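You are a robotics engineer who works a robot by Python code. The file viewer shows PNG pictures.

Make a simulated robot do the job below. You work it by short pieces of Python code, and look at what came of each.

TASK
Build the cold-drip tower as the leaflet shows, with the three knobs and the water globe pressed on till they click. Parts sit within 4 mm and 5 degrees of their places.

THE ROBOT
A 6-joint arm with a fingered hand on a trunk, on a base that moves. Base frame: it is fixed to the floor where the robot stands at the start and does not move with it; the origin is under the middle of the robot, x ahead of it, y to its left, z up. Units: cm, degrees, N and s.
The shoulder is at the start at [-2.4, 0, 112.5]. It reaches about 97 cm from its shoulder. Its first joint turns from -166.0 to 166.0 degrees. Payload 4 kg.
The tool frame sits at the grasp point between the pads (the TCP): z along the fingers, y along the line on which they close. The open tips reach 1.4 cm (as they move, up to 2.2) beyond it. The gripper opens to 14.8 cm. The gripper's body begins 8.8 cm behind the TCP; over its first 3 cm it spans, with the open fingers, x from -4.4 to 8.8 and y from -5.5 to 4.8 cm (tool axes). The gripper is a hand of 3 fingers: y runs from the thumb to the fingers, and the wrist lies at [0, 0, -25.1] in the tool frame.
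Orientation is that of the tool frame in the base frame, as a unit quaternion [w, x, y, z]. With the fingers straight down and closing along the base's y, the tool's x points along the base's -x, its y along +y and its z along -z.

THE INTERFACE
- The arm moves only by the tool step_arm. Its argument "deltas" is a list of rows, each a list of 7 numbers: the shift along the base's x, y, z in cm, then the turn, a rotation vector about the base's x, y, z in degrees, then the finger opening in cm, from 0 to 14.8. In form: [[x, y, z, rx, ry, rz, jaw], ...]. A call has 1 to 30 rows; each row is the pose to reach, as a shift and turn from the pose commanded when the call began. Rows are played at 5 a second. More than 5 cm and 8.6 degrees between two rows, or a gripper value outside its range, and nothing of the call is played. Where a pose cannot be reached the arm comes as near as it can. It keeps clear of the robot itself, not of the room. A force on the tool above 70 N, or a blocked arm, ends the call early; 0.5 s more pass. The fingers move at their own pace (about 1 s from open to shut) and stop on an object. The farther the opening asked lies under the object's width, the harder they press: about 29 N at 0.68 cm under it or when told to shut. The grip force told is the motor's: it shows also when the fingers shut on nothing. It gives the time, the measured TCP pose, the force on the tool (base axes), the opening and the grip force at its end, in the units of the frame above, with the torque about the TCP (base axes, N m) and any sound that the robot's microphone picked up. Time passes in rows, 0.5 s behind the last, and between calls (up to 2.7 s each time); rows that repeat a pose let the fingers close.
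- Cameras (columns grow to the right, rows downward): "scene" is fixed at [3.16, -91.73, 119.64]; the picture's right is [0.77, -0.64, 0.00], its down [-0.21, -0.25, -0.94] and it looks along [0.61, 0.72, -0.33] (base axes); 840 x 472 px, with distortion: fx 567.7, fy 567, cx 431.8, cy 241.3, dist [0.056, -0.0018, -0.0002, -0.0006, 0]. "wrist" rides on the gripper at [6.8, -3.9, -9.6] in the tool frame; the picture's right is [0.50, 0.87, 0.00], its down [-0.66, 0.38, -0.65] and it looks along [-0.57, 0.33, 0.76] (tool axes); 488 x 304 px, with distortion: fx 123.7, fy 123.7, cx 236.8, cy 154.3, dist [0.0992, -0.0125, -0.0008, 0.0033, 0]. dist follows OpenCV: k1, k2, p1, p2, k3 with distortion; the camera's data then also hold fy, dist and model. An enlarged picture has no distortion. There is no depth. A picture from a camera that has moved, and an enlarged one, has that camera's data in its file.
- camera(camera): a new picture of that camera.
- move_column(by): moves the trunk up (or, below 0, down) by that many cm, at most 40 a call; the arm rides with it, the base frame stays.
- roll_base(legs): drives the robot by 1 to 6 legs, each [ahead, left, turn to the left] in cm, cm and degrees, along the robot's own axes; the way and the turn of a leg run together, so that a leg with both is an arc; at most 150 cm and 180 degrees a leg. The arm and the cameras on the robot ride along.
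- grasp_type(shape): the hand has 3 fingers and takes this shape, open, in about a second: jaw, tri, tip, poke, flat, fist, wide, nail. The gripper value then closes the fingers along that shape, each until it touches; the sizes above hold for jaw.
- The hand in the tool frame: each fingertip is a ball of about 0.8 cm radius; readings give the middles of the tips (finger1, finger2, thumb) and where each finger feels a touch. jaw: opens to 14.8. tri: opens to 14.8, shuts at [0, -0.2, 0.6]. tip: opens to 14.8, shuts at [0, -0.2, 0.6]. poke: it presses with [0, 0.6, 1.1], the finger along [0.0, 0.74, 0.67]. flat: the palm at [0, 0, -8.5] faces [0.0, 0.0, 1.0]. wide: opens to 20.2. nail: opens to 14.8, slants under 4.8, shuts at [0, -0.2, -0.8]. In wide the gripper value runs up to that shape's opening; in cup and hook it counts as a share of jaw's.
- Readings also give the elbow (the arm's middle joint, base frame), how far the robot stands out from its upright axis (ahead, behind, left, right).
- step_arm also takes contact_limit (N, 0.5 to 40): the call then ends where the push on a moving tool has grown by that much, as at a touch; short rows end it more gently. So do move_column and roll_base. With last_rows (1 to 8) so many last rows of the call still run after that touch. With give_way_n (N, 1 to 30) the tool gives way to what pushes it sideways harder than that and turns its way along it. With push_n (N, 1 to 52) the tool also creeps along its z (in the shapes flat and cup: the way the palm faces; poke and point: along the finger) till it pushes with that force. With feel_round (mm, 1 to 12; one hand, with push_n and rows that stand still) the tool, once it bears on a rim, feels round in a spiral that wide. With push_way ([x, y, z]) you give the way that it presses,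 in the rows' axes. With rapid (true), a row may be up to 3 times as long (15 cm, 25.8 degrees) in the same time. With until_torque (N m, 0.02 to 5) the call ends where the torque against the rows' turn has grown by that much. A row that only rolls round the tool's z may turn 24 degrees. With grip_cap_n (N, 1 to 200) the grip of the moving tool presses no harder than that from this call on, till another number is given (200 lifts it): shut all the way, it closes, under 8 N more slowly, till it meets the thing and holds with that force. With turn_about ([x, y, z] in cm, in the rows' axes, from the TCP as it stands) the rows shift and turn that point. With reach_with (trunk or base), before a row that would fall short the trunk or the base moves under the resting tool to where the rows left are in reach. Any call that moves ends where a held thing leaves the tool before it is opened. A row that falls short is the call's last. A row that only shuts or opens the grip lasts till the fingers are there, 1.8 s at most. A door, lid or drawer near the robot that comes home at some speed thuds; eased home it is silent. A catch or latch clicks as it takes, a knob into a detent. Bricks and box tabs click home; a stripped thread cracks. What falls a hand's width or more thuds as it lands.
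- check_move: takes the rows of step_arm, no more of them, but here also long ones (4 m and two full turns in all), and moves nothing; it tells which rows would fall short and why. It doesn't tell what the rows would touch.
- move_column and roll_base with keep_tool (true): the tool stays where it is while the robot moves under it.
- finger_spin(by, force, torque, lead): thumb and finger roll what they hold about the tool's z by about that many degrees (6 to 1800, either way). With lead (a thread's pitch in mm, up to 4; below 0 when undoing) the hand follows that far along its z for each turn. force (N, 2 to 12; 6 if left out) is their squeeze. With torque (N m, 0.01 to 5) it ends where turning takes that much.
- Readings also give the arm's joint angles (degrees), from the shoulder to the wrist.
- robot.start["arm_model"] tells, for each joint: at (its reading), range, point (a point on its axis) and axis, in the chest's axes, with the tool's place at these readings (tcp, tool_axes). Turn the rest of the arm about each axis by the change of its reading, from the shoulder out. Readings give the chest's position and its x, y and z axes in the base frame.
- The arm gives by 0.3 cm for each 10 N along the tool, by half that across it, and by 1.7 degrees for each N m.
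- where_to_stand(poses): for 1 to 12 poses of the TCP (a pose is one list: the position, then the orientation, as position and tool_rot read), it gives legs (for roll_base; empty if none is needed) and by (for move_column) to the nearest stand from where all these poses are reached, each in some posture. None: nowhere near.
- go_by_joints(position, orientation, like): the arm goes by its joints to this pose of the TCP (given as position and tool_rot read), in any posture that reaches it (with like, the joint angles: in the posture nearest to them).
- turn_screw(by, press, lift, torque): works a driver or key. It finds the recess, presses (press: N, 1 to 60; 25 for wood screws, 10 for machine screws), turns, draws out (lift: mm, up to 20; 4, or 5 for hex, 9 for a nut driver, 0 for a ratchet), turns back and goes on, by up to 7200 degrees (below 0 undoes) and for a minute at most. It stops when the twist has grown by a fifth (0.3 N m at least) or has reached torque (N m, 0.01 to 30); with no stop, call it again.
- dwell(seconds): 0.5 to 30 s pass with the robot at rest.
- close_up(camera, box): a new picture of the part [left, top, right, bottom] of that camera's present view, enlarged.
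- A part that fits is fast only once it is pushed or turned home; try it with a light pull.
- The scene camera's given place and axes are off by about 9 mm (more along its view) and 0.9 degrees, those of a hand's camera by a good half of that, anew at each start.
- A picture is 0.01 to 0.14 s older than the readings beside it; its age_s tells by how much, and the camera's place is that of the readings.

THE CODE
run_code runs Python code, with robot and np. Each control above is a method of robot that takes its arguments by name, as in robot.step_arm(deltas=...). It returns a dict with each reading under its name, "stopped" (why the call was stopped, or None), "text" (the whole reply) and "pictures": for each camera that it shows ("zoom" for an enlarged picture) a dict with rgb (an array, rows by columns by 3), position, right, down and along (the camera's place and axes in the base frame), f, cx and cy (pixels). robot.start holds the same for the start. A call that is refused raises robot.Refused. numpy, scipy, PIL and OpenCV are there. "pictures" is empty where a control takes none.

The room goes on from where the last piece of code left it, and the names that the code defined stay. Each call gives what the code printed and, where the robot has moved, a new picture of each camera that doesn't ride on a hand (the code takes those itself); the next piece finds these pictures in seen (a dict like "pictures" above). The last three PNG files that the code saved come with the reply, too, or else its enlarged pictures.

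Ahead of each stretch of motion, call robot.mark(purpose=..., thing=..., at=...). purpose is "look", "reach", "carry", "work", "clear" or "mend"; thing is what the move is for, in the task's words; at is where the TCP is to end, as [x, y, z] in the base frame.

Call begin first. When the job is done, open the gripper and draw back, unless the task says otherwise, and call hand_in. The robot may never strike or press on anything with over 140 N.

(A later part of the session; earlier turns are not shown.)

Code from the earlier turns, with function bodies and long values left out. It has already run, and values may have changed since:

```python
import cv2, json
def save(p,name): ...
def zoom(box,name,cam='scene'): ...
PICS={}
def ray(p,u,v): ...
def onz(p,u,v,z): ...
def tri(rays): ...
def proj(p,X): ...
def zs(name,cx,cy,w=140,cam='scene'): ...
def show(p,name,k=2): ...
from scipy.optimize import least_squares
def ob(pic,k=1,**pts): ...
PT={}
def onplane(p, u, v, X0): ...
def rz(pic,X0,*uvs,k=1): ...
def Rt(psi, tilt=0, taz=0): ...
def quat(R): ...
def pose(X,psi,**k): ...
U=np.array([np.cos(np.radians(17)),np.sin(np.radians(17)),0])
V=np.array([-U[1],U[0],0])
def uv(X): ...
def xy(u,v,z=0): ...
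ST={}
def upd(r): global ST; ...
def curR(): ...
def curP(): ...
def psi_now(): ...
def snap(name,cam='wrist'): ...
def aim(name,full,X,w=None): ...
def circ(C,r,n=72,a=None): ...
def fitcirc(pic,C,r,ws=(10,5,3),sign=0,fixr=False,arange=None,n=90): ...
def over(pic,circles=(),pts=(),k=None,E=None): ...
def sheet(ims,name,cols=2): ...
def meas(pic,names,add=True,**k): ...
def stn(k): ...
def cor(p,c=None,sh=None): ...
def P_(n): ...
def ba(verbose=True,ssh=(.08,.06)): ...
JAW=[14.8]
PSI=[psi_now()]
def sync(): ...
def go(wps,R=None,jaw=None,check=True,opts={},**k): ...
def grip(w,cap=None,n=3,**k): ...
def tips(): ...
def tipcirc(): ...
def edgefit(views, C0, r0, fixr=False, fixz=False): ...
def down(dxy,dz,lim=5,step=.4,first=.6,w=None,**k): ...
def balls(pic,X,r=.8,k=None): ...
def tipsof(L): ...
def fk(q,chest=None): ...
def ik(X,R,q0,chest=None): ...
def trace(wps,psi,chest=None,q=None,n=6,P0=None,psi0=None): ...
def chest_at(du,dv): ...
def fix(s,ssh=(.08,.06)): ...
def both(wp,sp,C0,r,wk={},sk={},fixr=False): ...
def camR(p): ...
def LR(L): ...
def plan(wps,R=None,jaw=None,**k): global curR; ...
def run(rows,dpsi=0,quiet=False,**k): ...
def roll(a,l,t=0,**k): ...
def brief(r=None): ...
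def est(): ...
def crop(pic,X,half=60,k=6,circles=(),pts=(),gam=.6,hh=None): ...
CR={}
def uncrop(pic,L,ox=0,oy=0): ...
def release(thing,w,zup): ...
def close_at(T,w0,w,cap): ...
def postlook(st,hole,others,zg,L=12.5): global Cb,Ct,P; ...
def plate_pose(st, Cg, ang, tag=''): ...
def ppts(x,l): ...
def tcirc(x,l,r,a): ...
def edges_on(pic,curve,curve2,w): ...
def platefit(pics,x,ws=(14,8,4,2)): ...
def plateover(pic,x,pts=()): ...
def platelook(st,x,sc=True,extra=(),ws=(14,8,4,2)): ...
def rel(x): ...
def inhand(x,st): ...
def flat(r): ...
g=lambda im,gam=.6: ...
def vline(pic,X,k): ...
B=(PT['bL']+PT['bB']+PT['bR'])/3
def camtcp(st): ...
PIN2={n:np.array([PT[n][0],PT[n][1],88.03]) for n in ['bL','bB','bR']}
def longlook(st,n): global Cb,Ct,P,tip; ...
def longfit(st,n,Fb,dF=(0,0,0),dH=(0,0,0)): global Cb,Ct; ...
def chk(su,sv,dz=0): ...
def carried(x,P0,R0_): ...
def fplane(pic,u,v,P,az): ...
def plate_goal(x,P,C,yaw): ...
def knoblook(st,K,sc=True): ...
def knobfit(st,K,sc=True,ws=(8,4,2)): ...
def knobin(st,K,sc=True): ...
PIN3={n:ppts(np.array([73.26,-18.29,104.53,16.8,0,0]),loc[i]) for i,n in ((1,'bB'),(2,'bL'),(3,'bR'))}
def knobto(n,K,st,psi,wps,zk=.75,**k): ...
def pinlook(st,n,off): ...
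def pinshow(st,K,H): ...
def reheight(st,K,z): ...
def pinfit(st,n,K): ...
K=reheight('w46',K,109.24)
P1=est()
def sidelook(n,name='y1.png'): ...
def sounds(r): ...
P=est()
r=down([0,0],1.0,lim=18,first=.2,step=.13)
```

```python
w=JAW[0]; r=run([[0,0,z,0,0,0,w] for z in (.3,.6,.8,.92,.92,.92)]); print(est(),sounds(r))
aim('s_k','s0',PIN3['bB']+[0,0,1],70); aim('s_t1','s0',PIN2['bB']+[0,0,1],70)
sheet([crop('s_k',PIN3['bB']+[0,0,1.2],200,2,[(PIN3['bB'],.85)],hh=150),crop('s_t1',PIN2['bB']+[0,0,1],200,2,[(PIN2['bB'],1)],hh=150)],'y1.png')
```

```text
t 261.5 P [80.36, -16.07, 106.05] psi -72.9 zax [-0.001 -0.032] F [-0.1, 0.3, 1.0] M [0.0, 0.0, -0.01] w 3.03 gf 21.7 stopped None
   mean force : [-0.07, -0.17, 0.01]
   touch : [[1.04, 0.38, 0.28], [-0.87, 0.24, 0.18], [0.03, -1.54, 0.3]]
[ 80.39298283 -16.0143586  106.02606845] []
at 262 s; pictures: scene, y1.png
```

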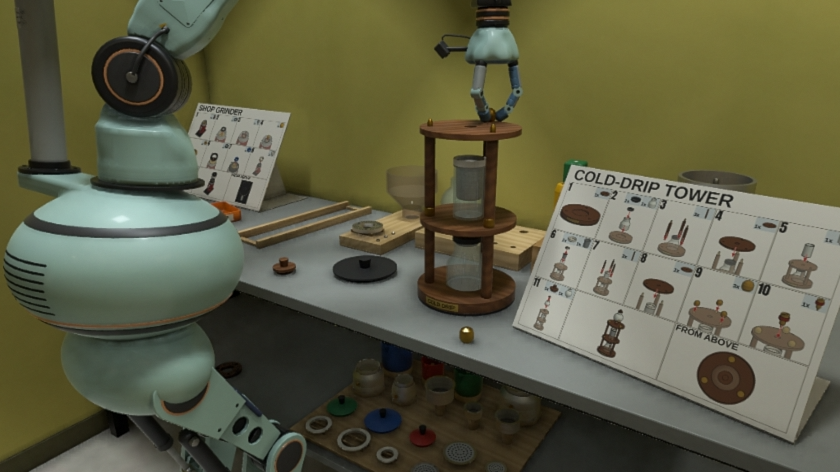

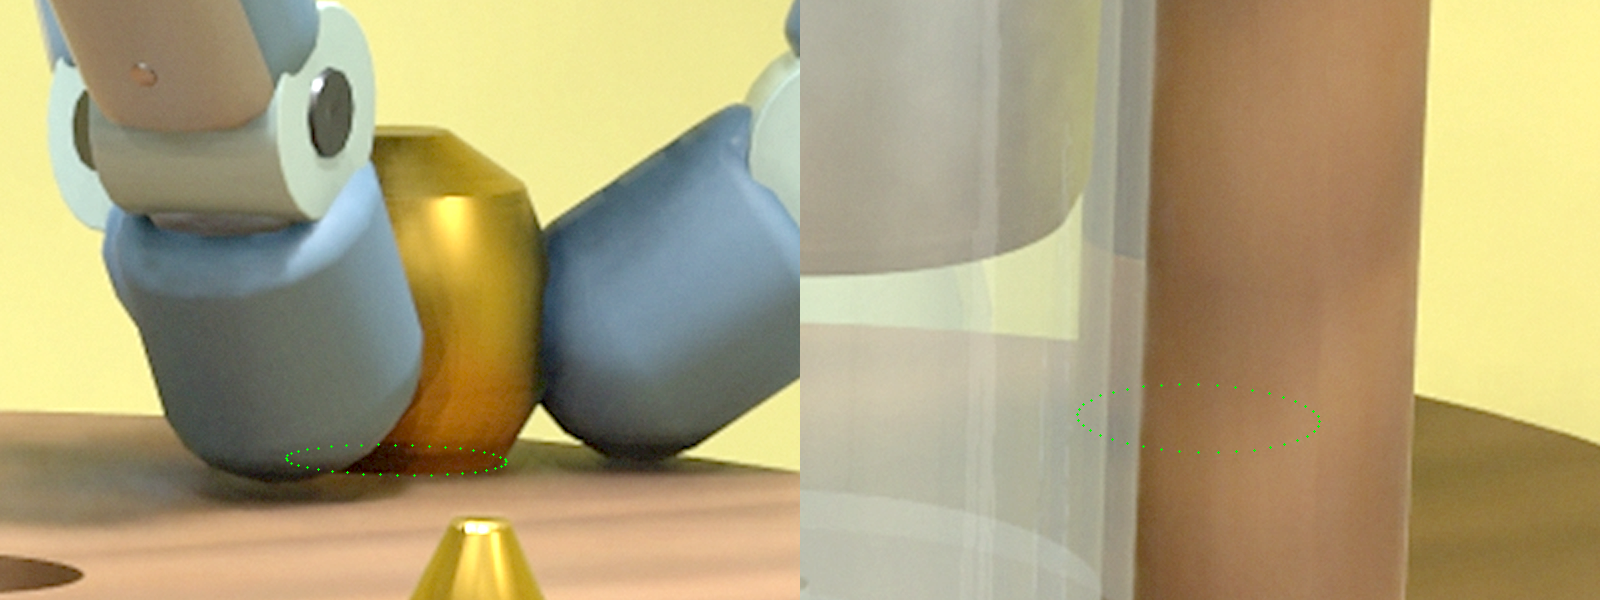

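```python
r=run([[0,0,z,0,0,0,w] for z in (.12,.25,.25,.25)]); print(est(),sounds(r))
sidelook('bB')
```

```text
t 262.4 P [80.43, -16.15, 106.24] psi -72.9 zax [-0.001 -0.032] F [-0.4, -1.4, -2.8] M [0.01, -0.01, 0.01] w 3.0 gf 21.5 stopped None
   mean force : [-0.35, 0.17, -2.63]
   touch : [[0.95, 0.39, 0.36], [-0.92, 0.35, 0.3], [0.01, -1.54, 0.35]]
[ 80.48290321 -16.09428608 106.25697148] []
at 262 s; pictures: scene, y1.png
```

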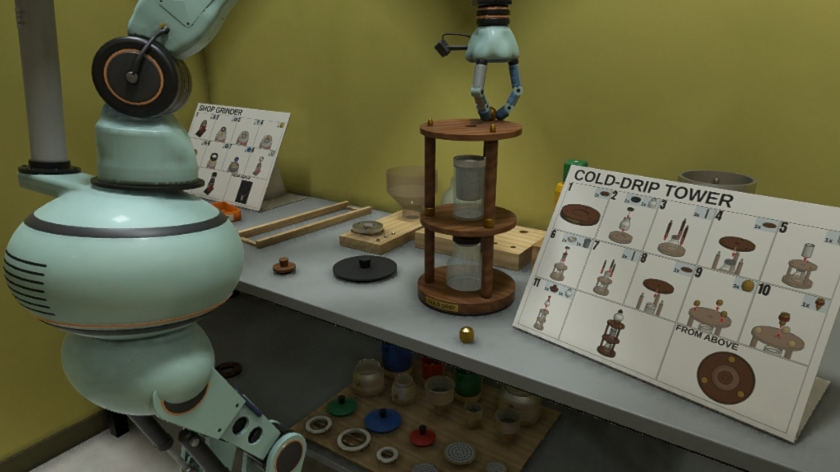

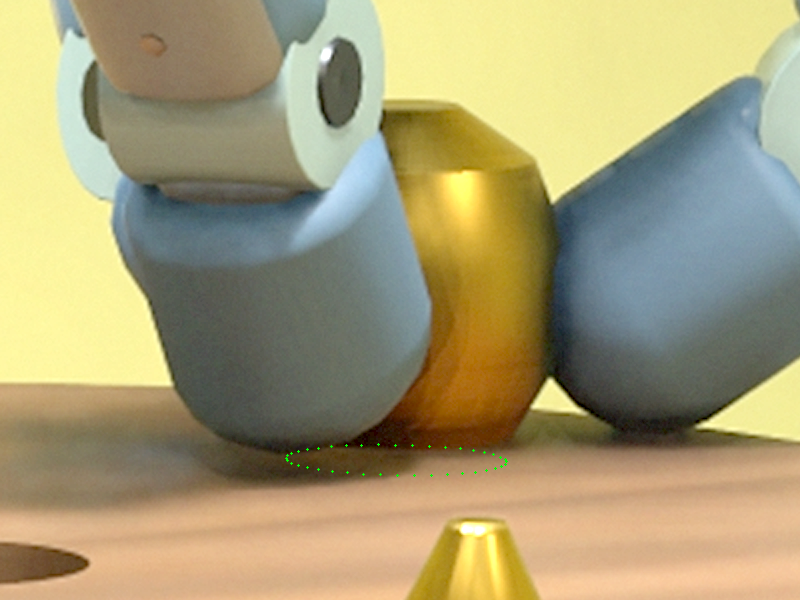

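```python
P=est(); robot.mark(purpose='clear',thing='knob',at=[float(P[0]),float(P[1]),111.0])
r=run([[-.06,.05,-.3,0,0,0,w]]*2+[[-.06,.05,-.3,0,0,0,4.4]]*2); print(ST['fingertips'],ST.get('touch'))
K=PT['knobA']; T=np.array([K[0],K[1],77.3]); P=est()
robot.mark(purpose='reach',thing='knob',at=[float(K[0]),float(K[1]),73.75])
go([[P[0],P[1],111.5],[T[0]-1.2,T[1]-1.2,111],[T[0]-.6,T[1]-.6,88],T],-60,jaw=4.4,P0=P,rot_span=(.1,.6),blend=4)
print(ST['fingertips'],ST['joint angles'])
knoblook('w47',K); K=knobfit('w47',K); print(est(),camtcp('w47'))
aim('s_top','s0',np.array([*B[:2],104.]),140); save(PICS['s_top'],'a.png')
```

```text
t 264.2 P [80.31, -16.03, 106.17] psi -72.9 zax [ 0.   -0.03] F [-0.5, 0.3, 4.9] M [0.05, -0.03, -0.02] w 4.36 gf 0.0 stopped None
   mean force : [-0.2, -0.06, 1.34]
   touch : [[2.62, 1.2, 1.45], None, [0.32, -3.14, 1.52]]
[[2.65, 1.45, 0.64], [-2.62, 1.5, 0.61], [0.01, -2.91, 0.58]] [[2.62, 1.2, 1.45], None, [0.32, -3.14, 1.52]]
t 269.0 P [61.07, -31.38, 77.18] psi -60.0 zax [0.    0.004] F [-0.2, 0.2, -0.7] M [-0.01, -0.01, 0.03] w 4.53 gf 0.1 stopped None
[[2.69, 1.49, 0.6], [-2.62, 1.5, 0.61], [-0.06, -3.01, 0.65]] [69.1, 52.9, 0.0, 95.5, 14.9, 29.9, -94.9]
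top [ 61.07 -31.42  74.36] 0.86 ring [ 61.1  -31.43  73.93] 0.43
[ 61.06372803 -31.31303582  77.13043291] [ 61.09966829 -31.22358495  77.1152115 ]
at 269 s; pictures: scene, y1.png, a.png
```

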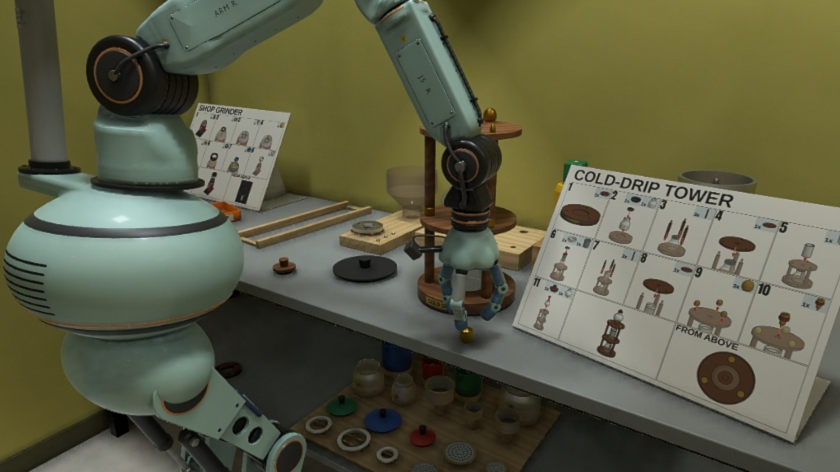

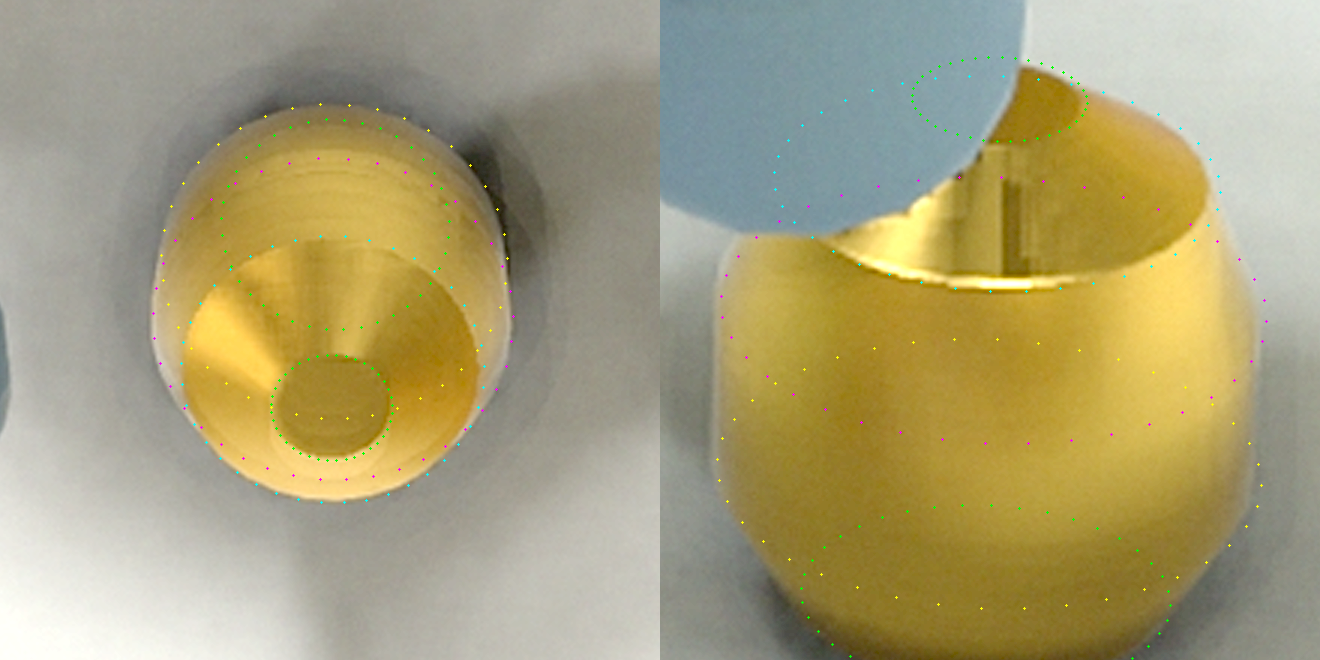

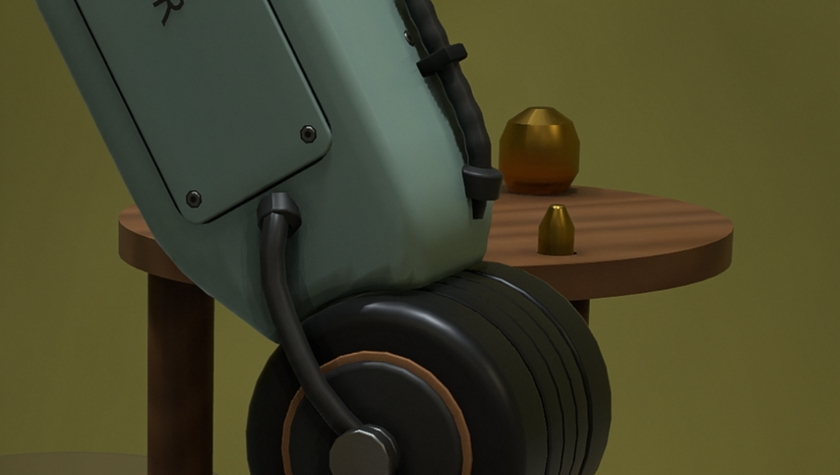

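```python
P=est(); T=np.array([61.07,-31.42,73.85])
go([T],-60,jaw=3.8,P0=P,vmax=1.3,acc=.6,vend=.4,opts=dict(contact_limit=5))
close_at(T,3.4,1.2,22)
K=knobin('w48',np.array([*T[:2],74.55]),sc=True)
```

```text
t 270.8 P [60.97, -31.43, 73.77] psi -60.0 zax [0.001 0.006] F [-0.4, 0.1, 0.6] M [0.01, 0.02, 0.01] w 3.75 gf 0.0 stopped None
trim [ 0.06 -0.03  0.11]
t 272.5 P [61.14, -31.38, 73.83] psi -60.0 zax [0.    0.004] F [0.2, 0.5, 0.6] M [0.02, -0.03, 0.01] w 2.71 gf 19.9 stopped None
   mean force : [0.07, 0.06, -0.12]
   touch : [[1.08, 0.53, 0.3], [-0.94, 0.5, 0.14], [-0.03, -1.24, 0.27]]
[[1.35, 0.77, 0.38], [-1.44, 0.79, 0.29], [-0.03, -1.77, 0.37]] (array([-0.05, -0.11]), 1.66, array([0.38, 0.29, 0.37])) [ 61.13 -31.43  73.83]
top [ 61.03 -31.48  74.55] 0.77 ring [ 61.05 -31.5   74.12] 0.71
knob-tcp [-0.07 -0.14  0.72]
at 272 s; pictures: scene, y1.png
```

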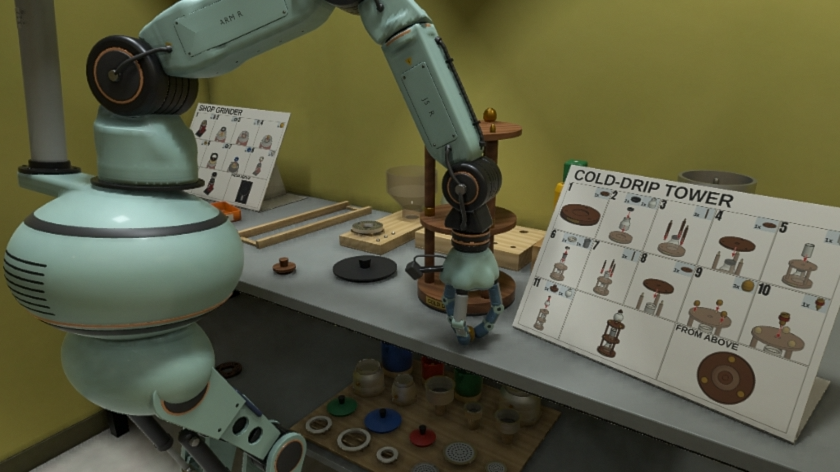

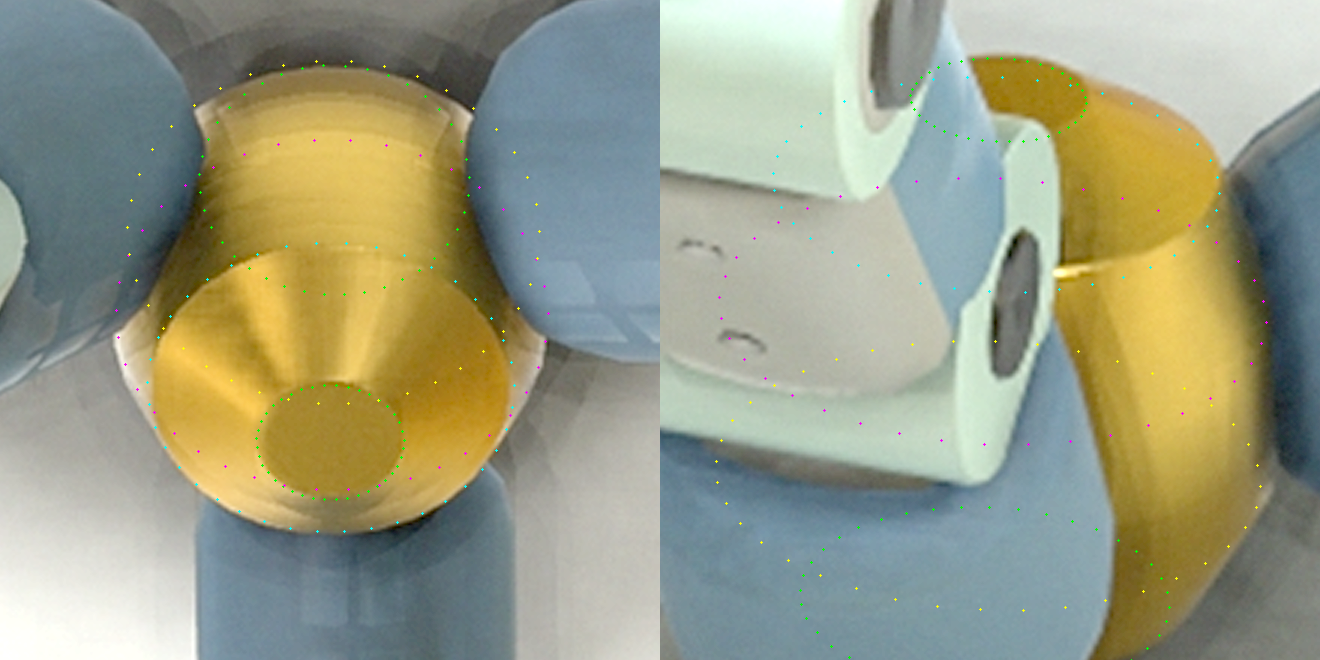

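```python
P=est(); off=knobto('bR',K,'w48',-92,[P+[-.8,-.8,12],[P[0]-.8,P[1]-.8,111.5]],blend=4.5,rot_span=(.6,1))
K=pinlook('w49','bR',off); print(K,PIN3['bR'],est(),camtcp('w49'))
```

```text
t 276.8 P [71.66, -25.3, 108.56] psi -91.9 zax [0.004 0.004] F [-0.9, -0.1, -0.1] M [0.02, 0.03, 0.02] w 2.65 gf 21.8 stopped None
   touch : [[1.06, 0.51, 0.27], [-0.9, 0.52, 0.3], [-0.01, -1.38, 0.28]]
[ 71.66979341 -25.24520408 109.26296502] [ 71.61815724 -25.29003231 104.53      ] [ 71.72751359 -25.28805458 108.53475911] [ 71.85630617 -25.169106   108.53817652]
at 277 s; pictures: scene, y1.png
```

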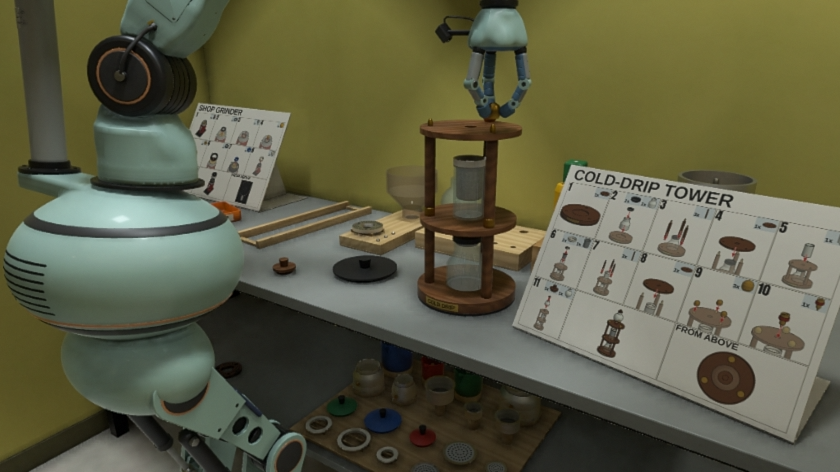

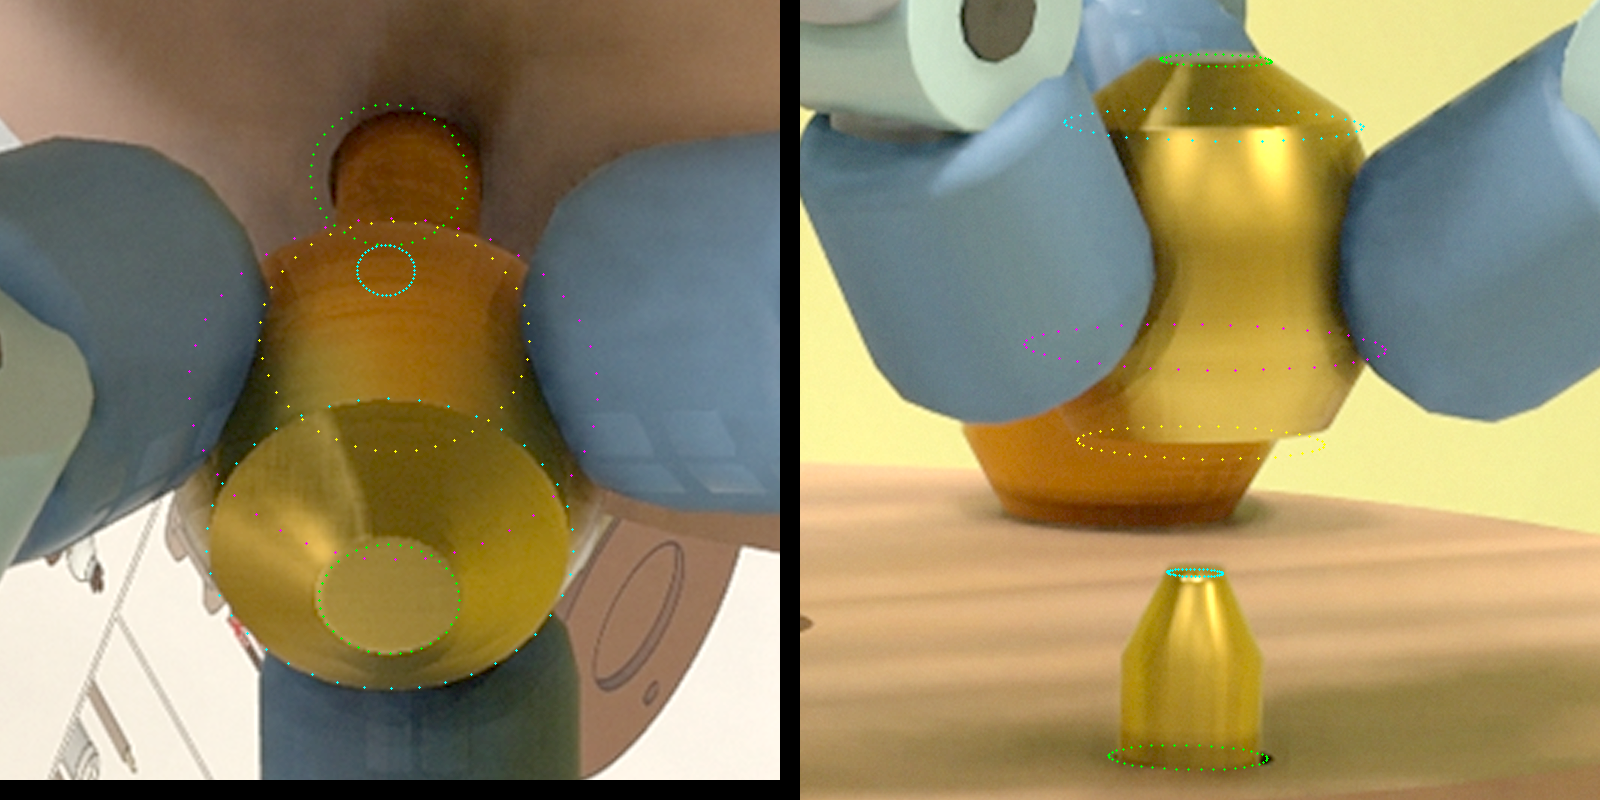

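```python
def knobpress(n,dxy,gap):
    P=est(); r=down(dxy,gap+.1,lim=5,first=.6,step=.4); P1=est(); print('went',(P1-P).round(2),sounds(r))
    if P[2]-P1[2]<gap-.4: sidelook(n); return False
    robot.mark(purpose='work',thing='knob',at=[float(P1[0]),float(P1[1]),float(P1[2]-.2)])
    r=down([0,0],.95,lim=18,first=.3,step=.17); print('pressed',(est()-P1).round(2),sounds(r)); sidelook(n); return r
r=knobpress('bR',[.04,.08],2.2)
```

```text
t 278.4 P [71.78, -25.23, 106.29] psi -91.9 zax [0.004 0.004] F [0.3, 0.0, 3.1] M [0.02, 0.02, -0.01] w 2.65 gf 21.4 stopped None
   touch : [[1.15, 0.48, 0.31], [-1.0, 0.54, 0.27], [0.0, -1.42, 0.26]]
went [ 0.09  0.07 -2.23] []
t 279.9 P [71.8, -25.28, 106.1] psi -91.9 zax [0.007 0.001] F [0.1, -0.1, 15.5] M [0.0, 0.06, -0.01] w 2.73 gf 21.9 stopped None
   touch : [[1.07, 0.41, 0.39], [-0.94, 0.39, 0.27], [0.05, -1.4, 0.45]]
   heard : snap
pressed [ 0.    0.   -0.26] ['heard: snap']
at 280 s; pictures: scene, y1.png
```

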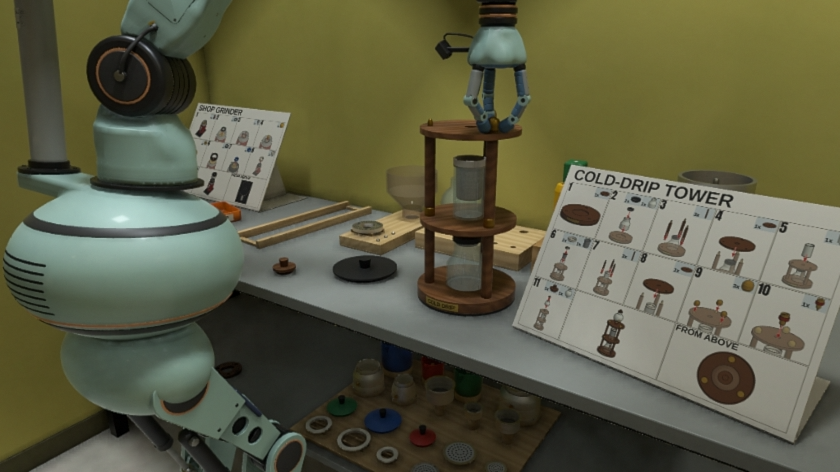

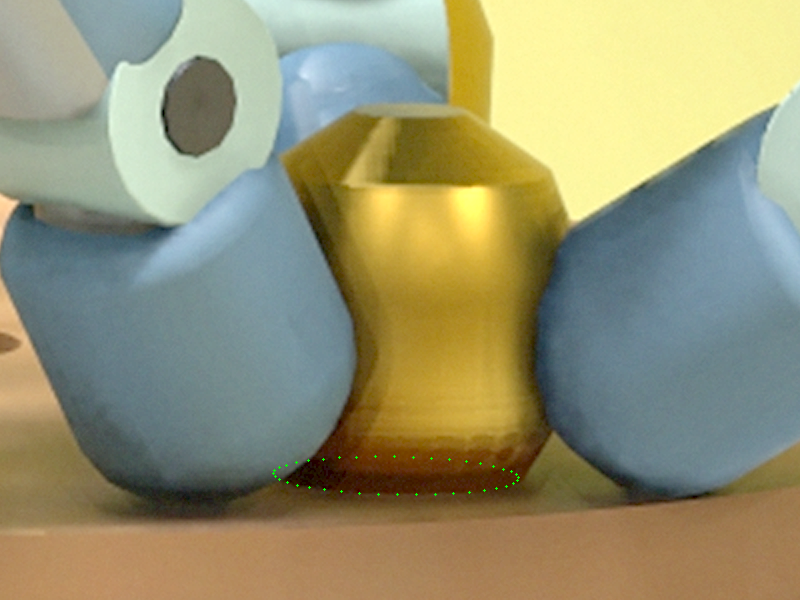

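```python
w=JAW[0]; r=run([[0,0,z,0,0,0,w] for z in (.4,.75,.95,1.07,1.07,1.07)]); print(est(),sounds(r)); sidelook('bR')
```

```text
t 281.2 P [71.8, -25.34, 106.32] psi -91.9 zax [0.004 0.004] F [-1.3, 0.6, -2.2] M [-0.01, -0.02, 0.0] w 2.7 gf 21.9 stopped None
   mean force : [0.01, -0.1, -1.95]
   touch : [[0.94, 0.42, 0.31], [-1.02, 0.49, 0.32], [0.03, -1.3, 0.39]]
[ 71.84684359 -25.27205932 106.29012659] []
at 281 s; pictures: scene, y1.png
```

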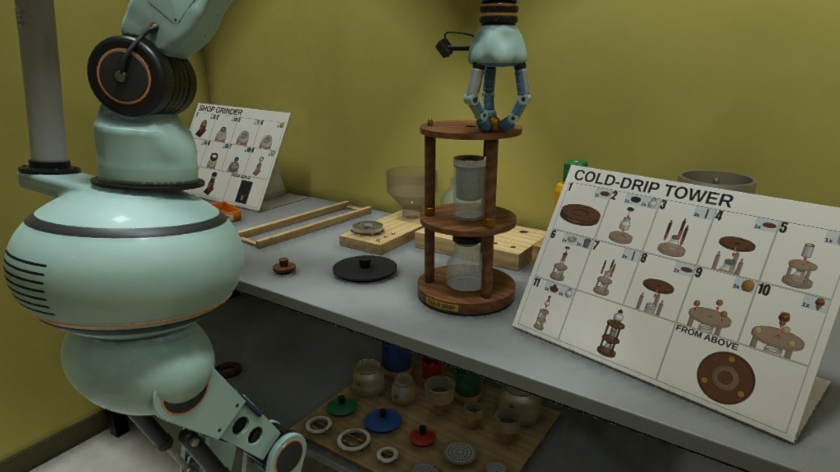

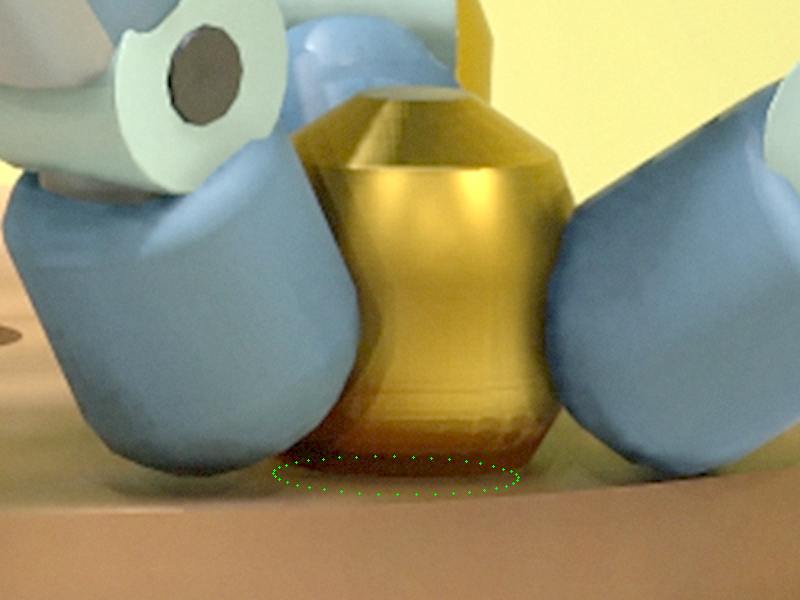

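```python
P=est(); robot.mark(purpose='clear',thing='knob',at=[float(P[0]),float(P[1]),111.0])
r=run([[-.03,.03,-.05,0,0,0,w],[-.03,.03,-.05,0,0,0,4.4],[-.03,.03,0,0,0,0,4.4]]+[[-.03,.03,z,0,0,0,4.4] for z in (.8,2.3,4,5)]); print(ST['fingertips'],ST.get('touch'))
aim('s_top','s0',np.array([*B[:2],104.]),140); save(PICS['s_top'],'a.png')
ch=chest_at(1.2,-16)
K=PT['knobB']; P=est()+1.2*U-16*V
for psi in (-92,-43):
    trace([xy(60,-15,110),xy(52,28.8,90),K+[0,0,3],K-[0,0,.6]],psi,ch,P0=P)
trace([PIN3['bL']+[0,0,4],PT['valve']+[0,0,20],PT['valve'],np.array([96.5,9.1,85]),np.array([*B[:2],122])],-73,ch,P0=P)
```

```text
t 283.6 P [71.81, -25.21, 111.48] psi -91.9 zax [0.004 0.004] F [0.1, 0.0, 0.6] M [0.01, -0.01, -0.05] w 4.43 gf 0.0 stopped None
[[2.59, 1.52, 0.63], [-2.6, 1.37, 0.61], [0.0, -3.06, 0.57]] None
[ 61.8   3.2 110. ] [  3. -19.   0. 133.   0.  58.  16.] 0.0
[41.3 42.7 90. ] [-66.  31.   0. 111. -12.  35.  95.] 0.0
[41.3 42.7 77.4] [-64.  47.   0. 109. -19.  21. 101.] 0.0
[41.3 42.7 73.8] [-64.  52.   0. 107. -22.  18. 103.] 0.0
[ 61.8   3.2 110. ] [  3. -19.   0. 133.   0.  58.   4.] 0.0
[41.3 42.7 90. ] [-66.  31.   0. 111. -12.  35.  70.] 0.0
[41.3 42.7 77.4] [-64.  47.   0. 109. -19.  21.  64.] 0.0
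[41.3 42.7 73.8] [-64.  52.   0. 107. -22.  18.  54.] 0.0
[ 68.  -13.4 108.5] [ 36.  -7.   0. 125.   5.  56. -24.] 0.0
[100.1   0.4  98.6] [14. 44.  0. 61.  2. 68. -3.] 0.0
[100.1   0.4  78.6] [13. 61.  0. 62.  2. 50. -7.] 0.0
[96.5  9.1 85. ] [ 5. 50.  0. 72.  1. 50. -2.] 0.0
[ 73.3 -18.3 122. ] [ 42.  -2.   0.  97.   5.  80. -43.] 0.0
at 284 s; pictures: scene, a.png
```

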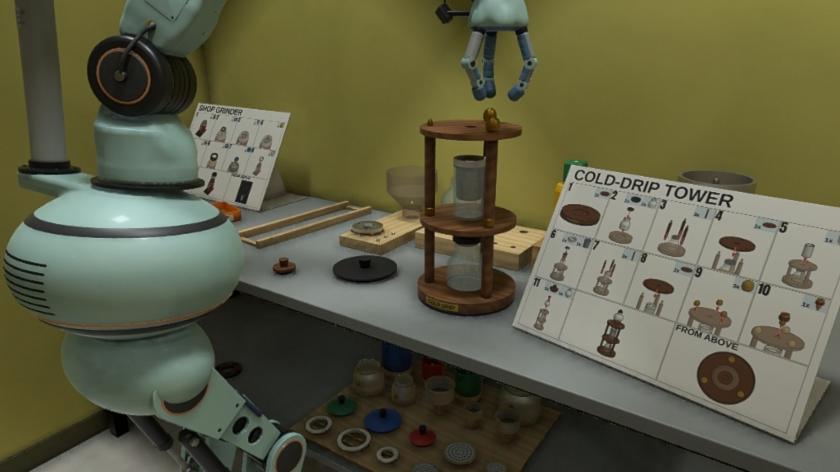

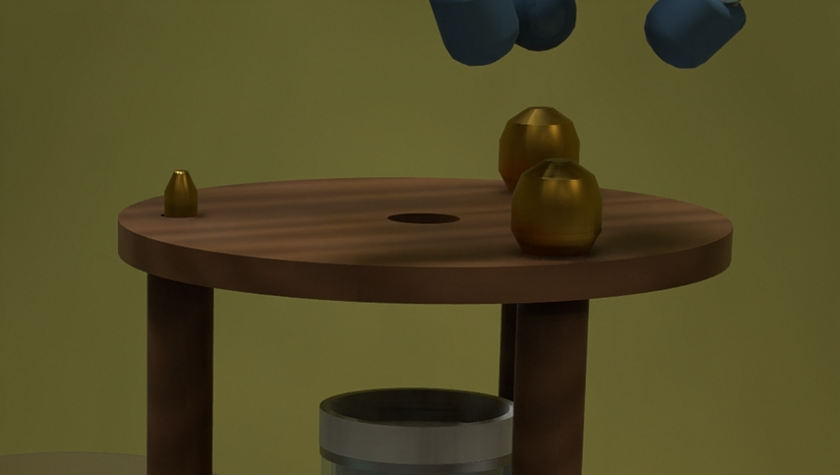

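```python
robot.mark(purpose='reach',thing='knob',at=[float(K[0]),float(K[1]),73.85])
p0=PSI[0]; roll(1.2,-16,keep_tool=True); PSI[0]=p0
P=est(); print(P); T=np.array([K[0],K[1],77.3])
go([xy(66,-22,112),xy(66,2,104),[T[0],T[1],86],T],-73,jaw=4.4,P0=P,blend=10,vmax=4.4)
print(ST['fingertips'],ST['joint angles'])
knoblook('w50',K,False); f=fitcirc('w50_k',K,.38,ws=(14,8,3),fixr=True); K=knobfit('w50',f['C'],False); print(est(),camtcp('w50'))
```

```text
t 287.3 P [72.01, -25.07, 111.39] psi -91.6 zax [0.006 0.003] F [1.1, 0.2, 0.3] M [0.0, 0.02, 0.01] w 4.43 gf 0.1 stopped None
   stand [ 34.9 -13.5] 17.1
[ 72.05459998 -24.99186737 111.37065172]
t 293.0 P [41.12, 42.69, 77.38] psi -72.9 zax [ 0.    -0.003] F [0.5, -0.3, 0.5] M [-0.03, -0.04, 0.01] w 4.43 gf 0.2 stopped None
[[2.59, 1.52, 0.63], [-2.6, 1.37, 0.61], [0.0, -3.06, 0.57]] [-64.2, 47.2, 0.0, 109.2, -19.2, 21.5, 82.1]
top [41.19 42.94 74.37] 1.0 ring [41.25 42.91 73.94] 0.47
[41.12299097 42.73714727 77.30433498] [41.15636351 42.8710658  77.22682251]
at 293 s; pictures: scene, y1.png
```

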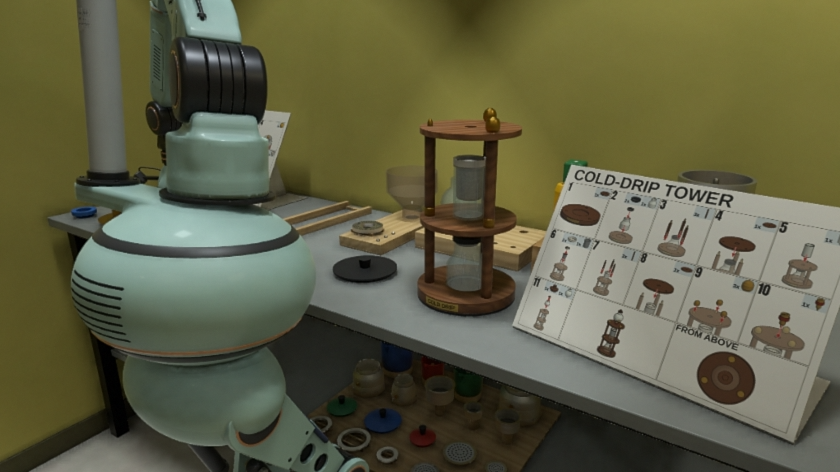

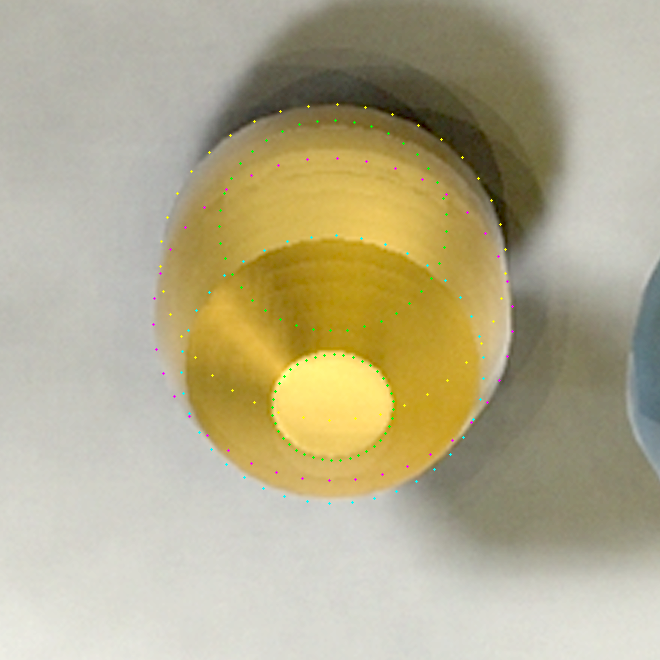

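```python
P=est(); T=np.array([41.2,42.83,73.85])
go([T],-73,jaw=3.8,P0=P,vmax=1.3,acc=.6,vend=.4,opts=dict(contact_limit=5))
close_at(T,3.4,1.2,22)
K=knobin('w51',np.array([41.2,42.85,74.6]),sc=False)
```

```text
t 294.9 P [41.19, 42.79, 73.85] psi -72.9 zax [ 0.    -0.003] F [0.0, -0.1, 0.0] M [-0.01, 0.01, 0.02] w 3.77 gf 0.1 stopped None
trim [-0.03  0.02  0.06]
t 296.3 P [41.13, 42.86, 73.88] psi -72.9 zax [ 0.    -0.003] F [0.4, -0.3, -0.5] M [-0.01, -0.01, 0.01] w 2.91 gf 15.4 stopped None
   mean force : [-0.09, 0.25, -0.14]
   touch : [[0.97, 0.69, 0.35], [-0.97, 0.52, 0.13], [0.02, -1.36, 0.31]]
[[1.58, 0.85, 0.32], [-1.37, 0.83, 0.22], [-0.01, -1.91, 0.46]] (array([ 0.11, -0.14]), 1.77, array([0.32, 0.22, 0.46])) [41.19 42.89 73.93]
top [41.06 42.91 74.6 ] 0.62 ring [41.13 42.89 74.17] 0.52
knob-tcp [-0.14 -0.15  0.62]
at 296 s; pictures: scene, y1.png
```

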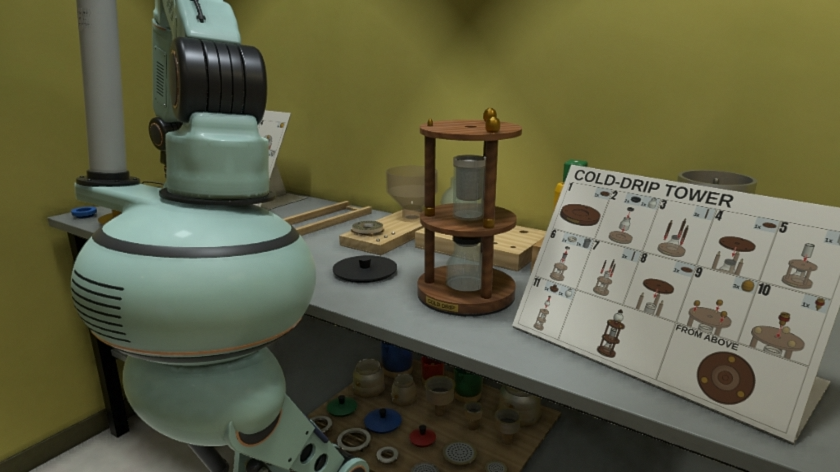

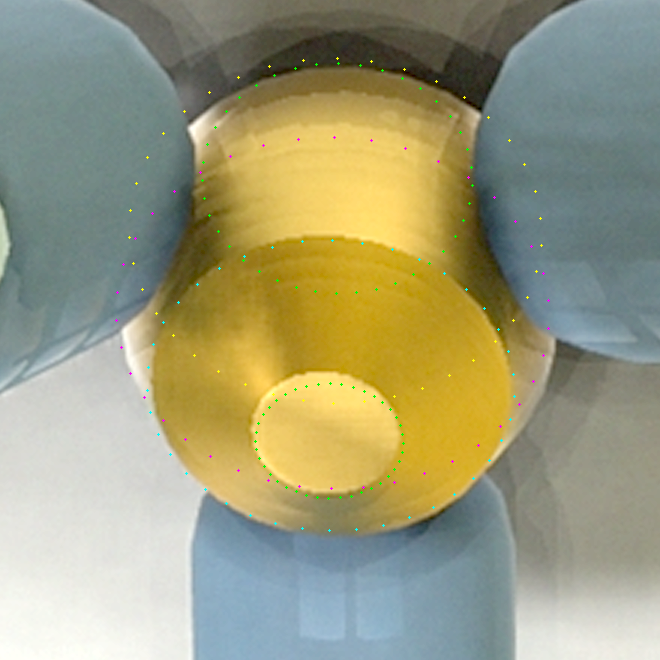

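```python
P=est(); off=knobto('bL',K,'w51',-97,[P+[0,0,8],xy(62,12,98),xy(66,-14,112)],blend=8,rot_span=(.2,.95),vmax=4.2)
K=pinlook('w52','bL',off); print(K,PIN3['bL'],est(),camtcp('w52'),ST['fingertips'])
```

```text
t 301.9 P [68.3, -13.43, 108.47] psi -96.9 zax [-0.002 -0.004] F [0.5, -0.3, 0.0] M [0.0, 0.0, 0.01] w 2.98 gf 21.8 stopped None
   touch : [[1.0, 0.43, 0.18], [-0.96, 0.64, 0.27], [-0.07, -1.33, 0.17]]
[ 68.16307305 -13.39870638 108.94719842] [ 68.01871557 -13.36810631 104.53      ] [ 68.27127944 -13.3711884  108.40970018] [ 68.29411351 -13.19588064 108.32402093] [[1.48, 0.69, 0.32], [-1.37, 0.83, 0.22], [0.02, -1.83, 0.37]]
at 302 s; pictures: scene, y1.png
```

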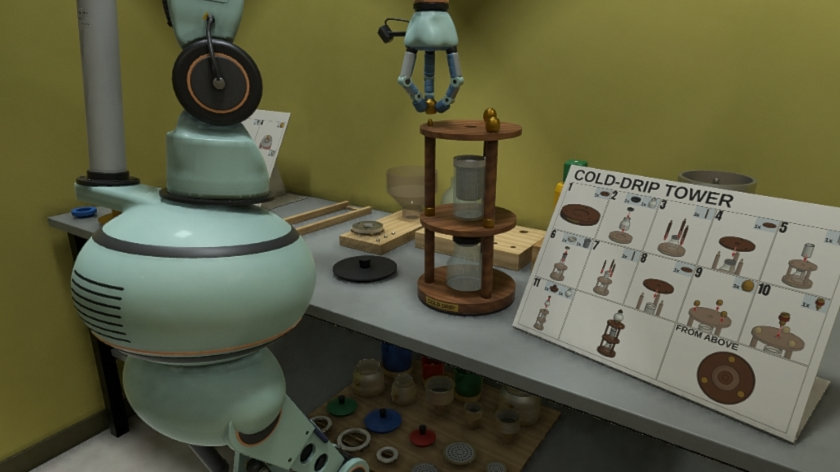

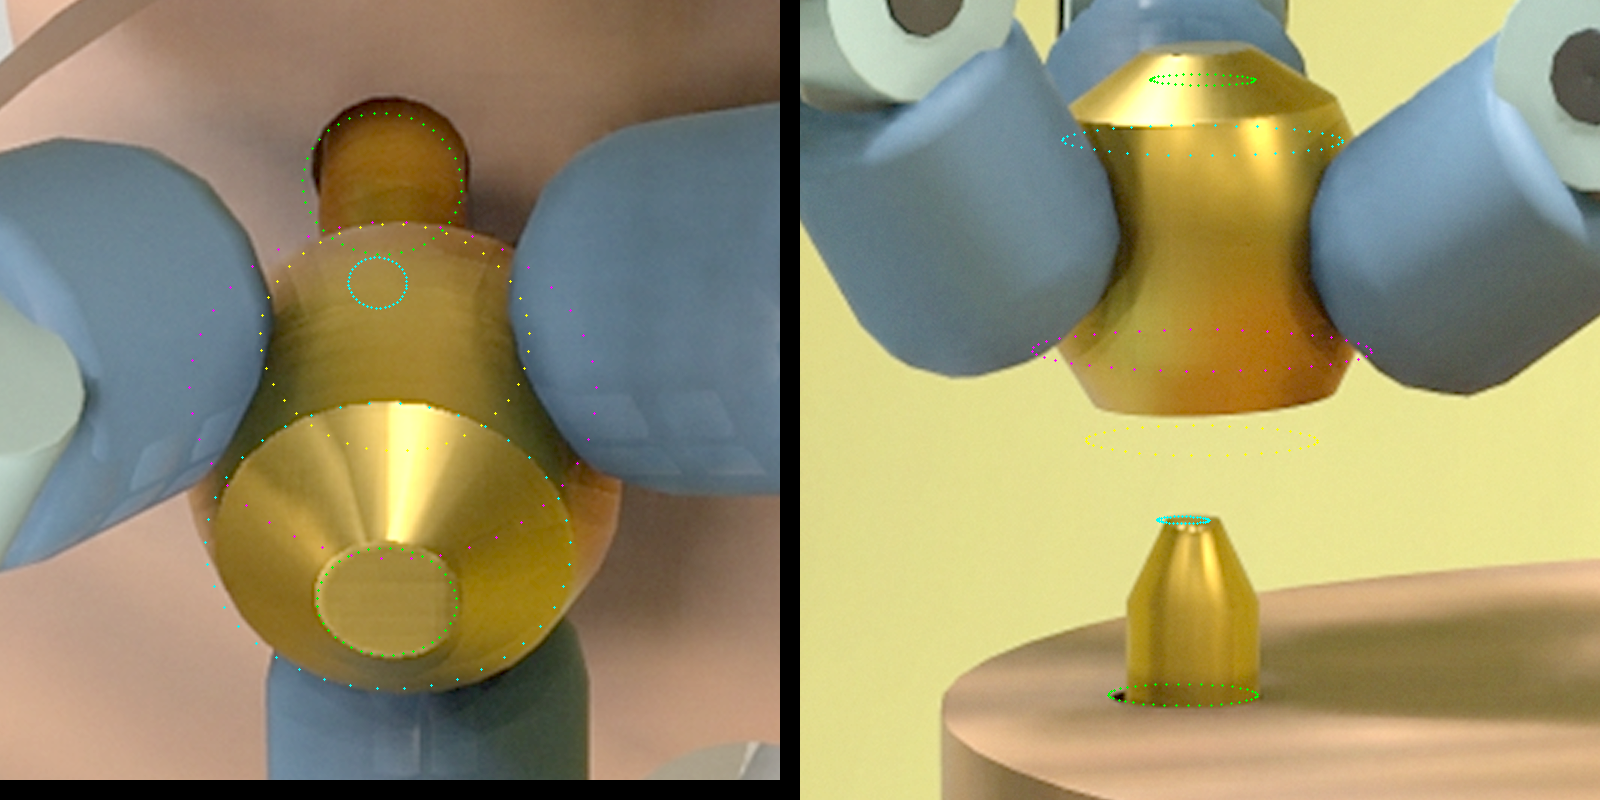

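```python
def bodyfit(views,x,ws=(10,6,3,2),shift=True):
    # views: (pic,[(dz,r,a0,a1)]); x=[x,y,z,0,rx,ry]; the scene view may shift a little against the wrist view
    y=np.array([*x[:3],x[4],x[5],0,0,0.])
    def X(y,pic): return np.array([*(y[:3]+(y[5:] if pic[0]=='s' else 0)),0,y[3],y[4]])
    for w in ws:
        D=[]
        for pic,L in views:
            for dz,r,a0,a1 in L:
                a=np.radians(np.linspace(a0,a1,40)); l=np.array([0,0,dz]); E,nn,ok=edges_on(pic,tcirc(X(y,pic),l,r,a),tcirc(X(y,pic),l,r,a+1e-3),w)
                if ok.sum()>4: D.append((pic,P_(pic),l,r,a[ok],E[ok],nn[ok]))
        res=lambda y:np.concatenate([((proj(p,tcirc(X(y,pic),l,r,a))-E)*nn).sum(1) for pic,p,l,r,a,E,nn in D]+[y[5:]*(30 if shift else 3000)])
        s=least_squares(res,y,loss='cauchy',f_scale=max(.7,w/4)); y=s.x
    print('body',y.round(2),'inl',int((np.abs(s.fun)<1).sum()),'of',len(s.fun))
    ims=[]
    for pic,L in views:
        k=3 if pic[0]=='w' else 2; im=crop(pic,ppts(X(y,pic),np.array([0,0,np.mean([l[0] for l in L])])),390//k,k); M=CR[pic]
        for dz,r,a0,a1 in L:
            for q in proj(P_(pic),tcirc(X(y,pic),np.array([0,0,dz]),r,np.radians(np.linspace(a0,a1,30)))): cv2.circle(im,(int(q[0]*k+M[0,2]),int(q[1]*k+M[1,2])),1,(0,255,0),-1)
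        ims.append(im)
    sheet(ims,'y1.png'); return X(y,'w'),X(y,'s')
caz=psi_now()+210; K=reheight('w52',K,109.17)
xw,xs=bodyfit([('w52_k',[(0,.39,0,360),(-.43,1.0,caz-130,caz+130),(-1.93,1.24,caz-35,caz+35)]),('s_k',[(0,.39,0,360),(-.43,1.0,150,310),(-2.58,.85,150,310)])],[*K,0,-1.2,2.8],ws=(8,5,3,2))
h=fitcirc('w52_k',PIN3['bL']+[0,.1,0],.55,ws=(5,3,2),sign=1,arange=(caz-80,caz+80),fixr=True); print(h['C'],h['inl'])
print('bottom',ppts(xw,np.array([0,0,-2.58])),ppts(xs,np.array([0,0,-2.58])))
```

```text
body [ 68.14 -13.27 109.09  -1.25  -3.13   1.47   1.67  -0.15] inl 194 of 228
[ 68.03091786 -13.23252717 104.53      ] 1.0
bottom [ 68.27791463 -13.32294108 106.51885321] [ 69.7496891  -11.65722424 106.37046568]
at 302 s; pictures: y1.png
```

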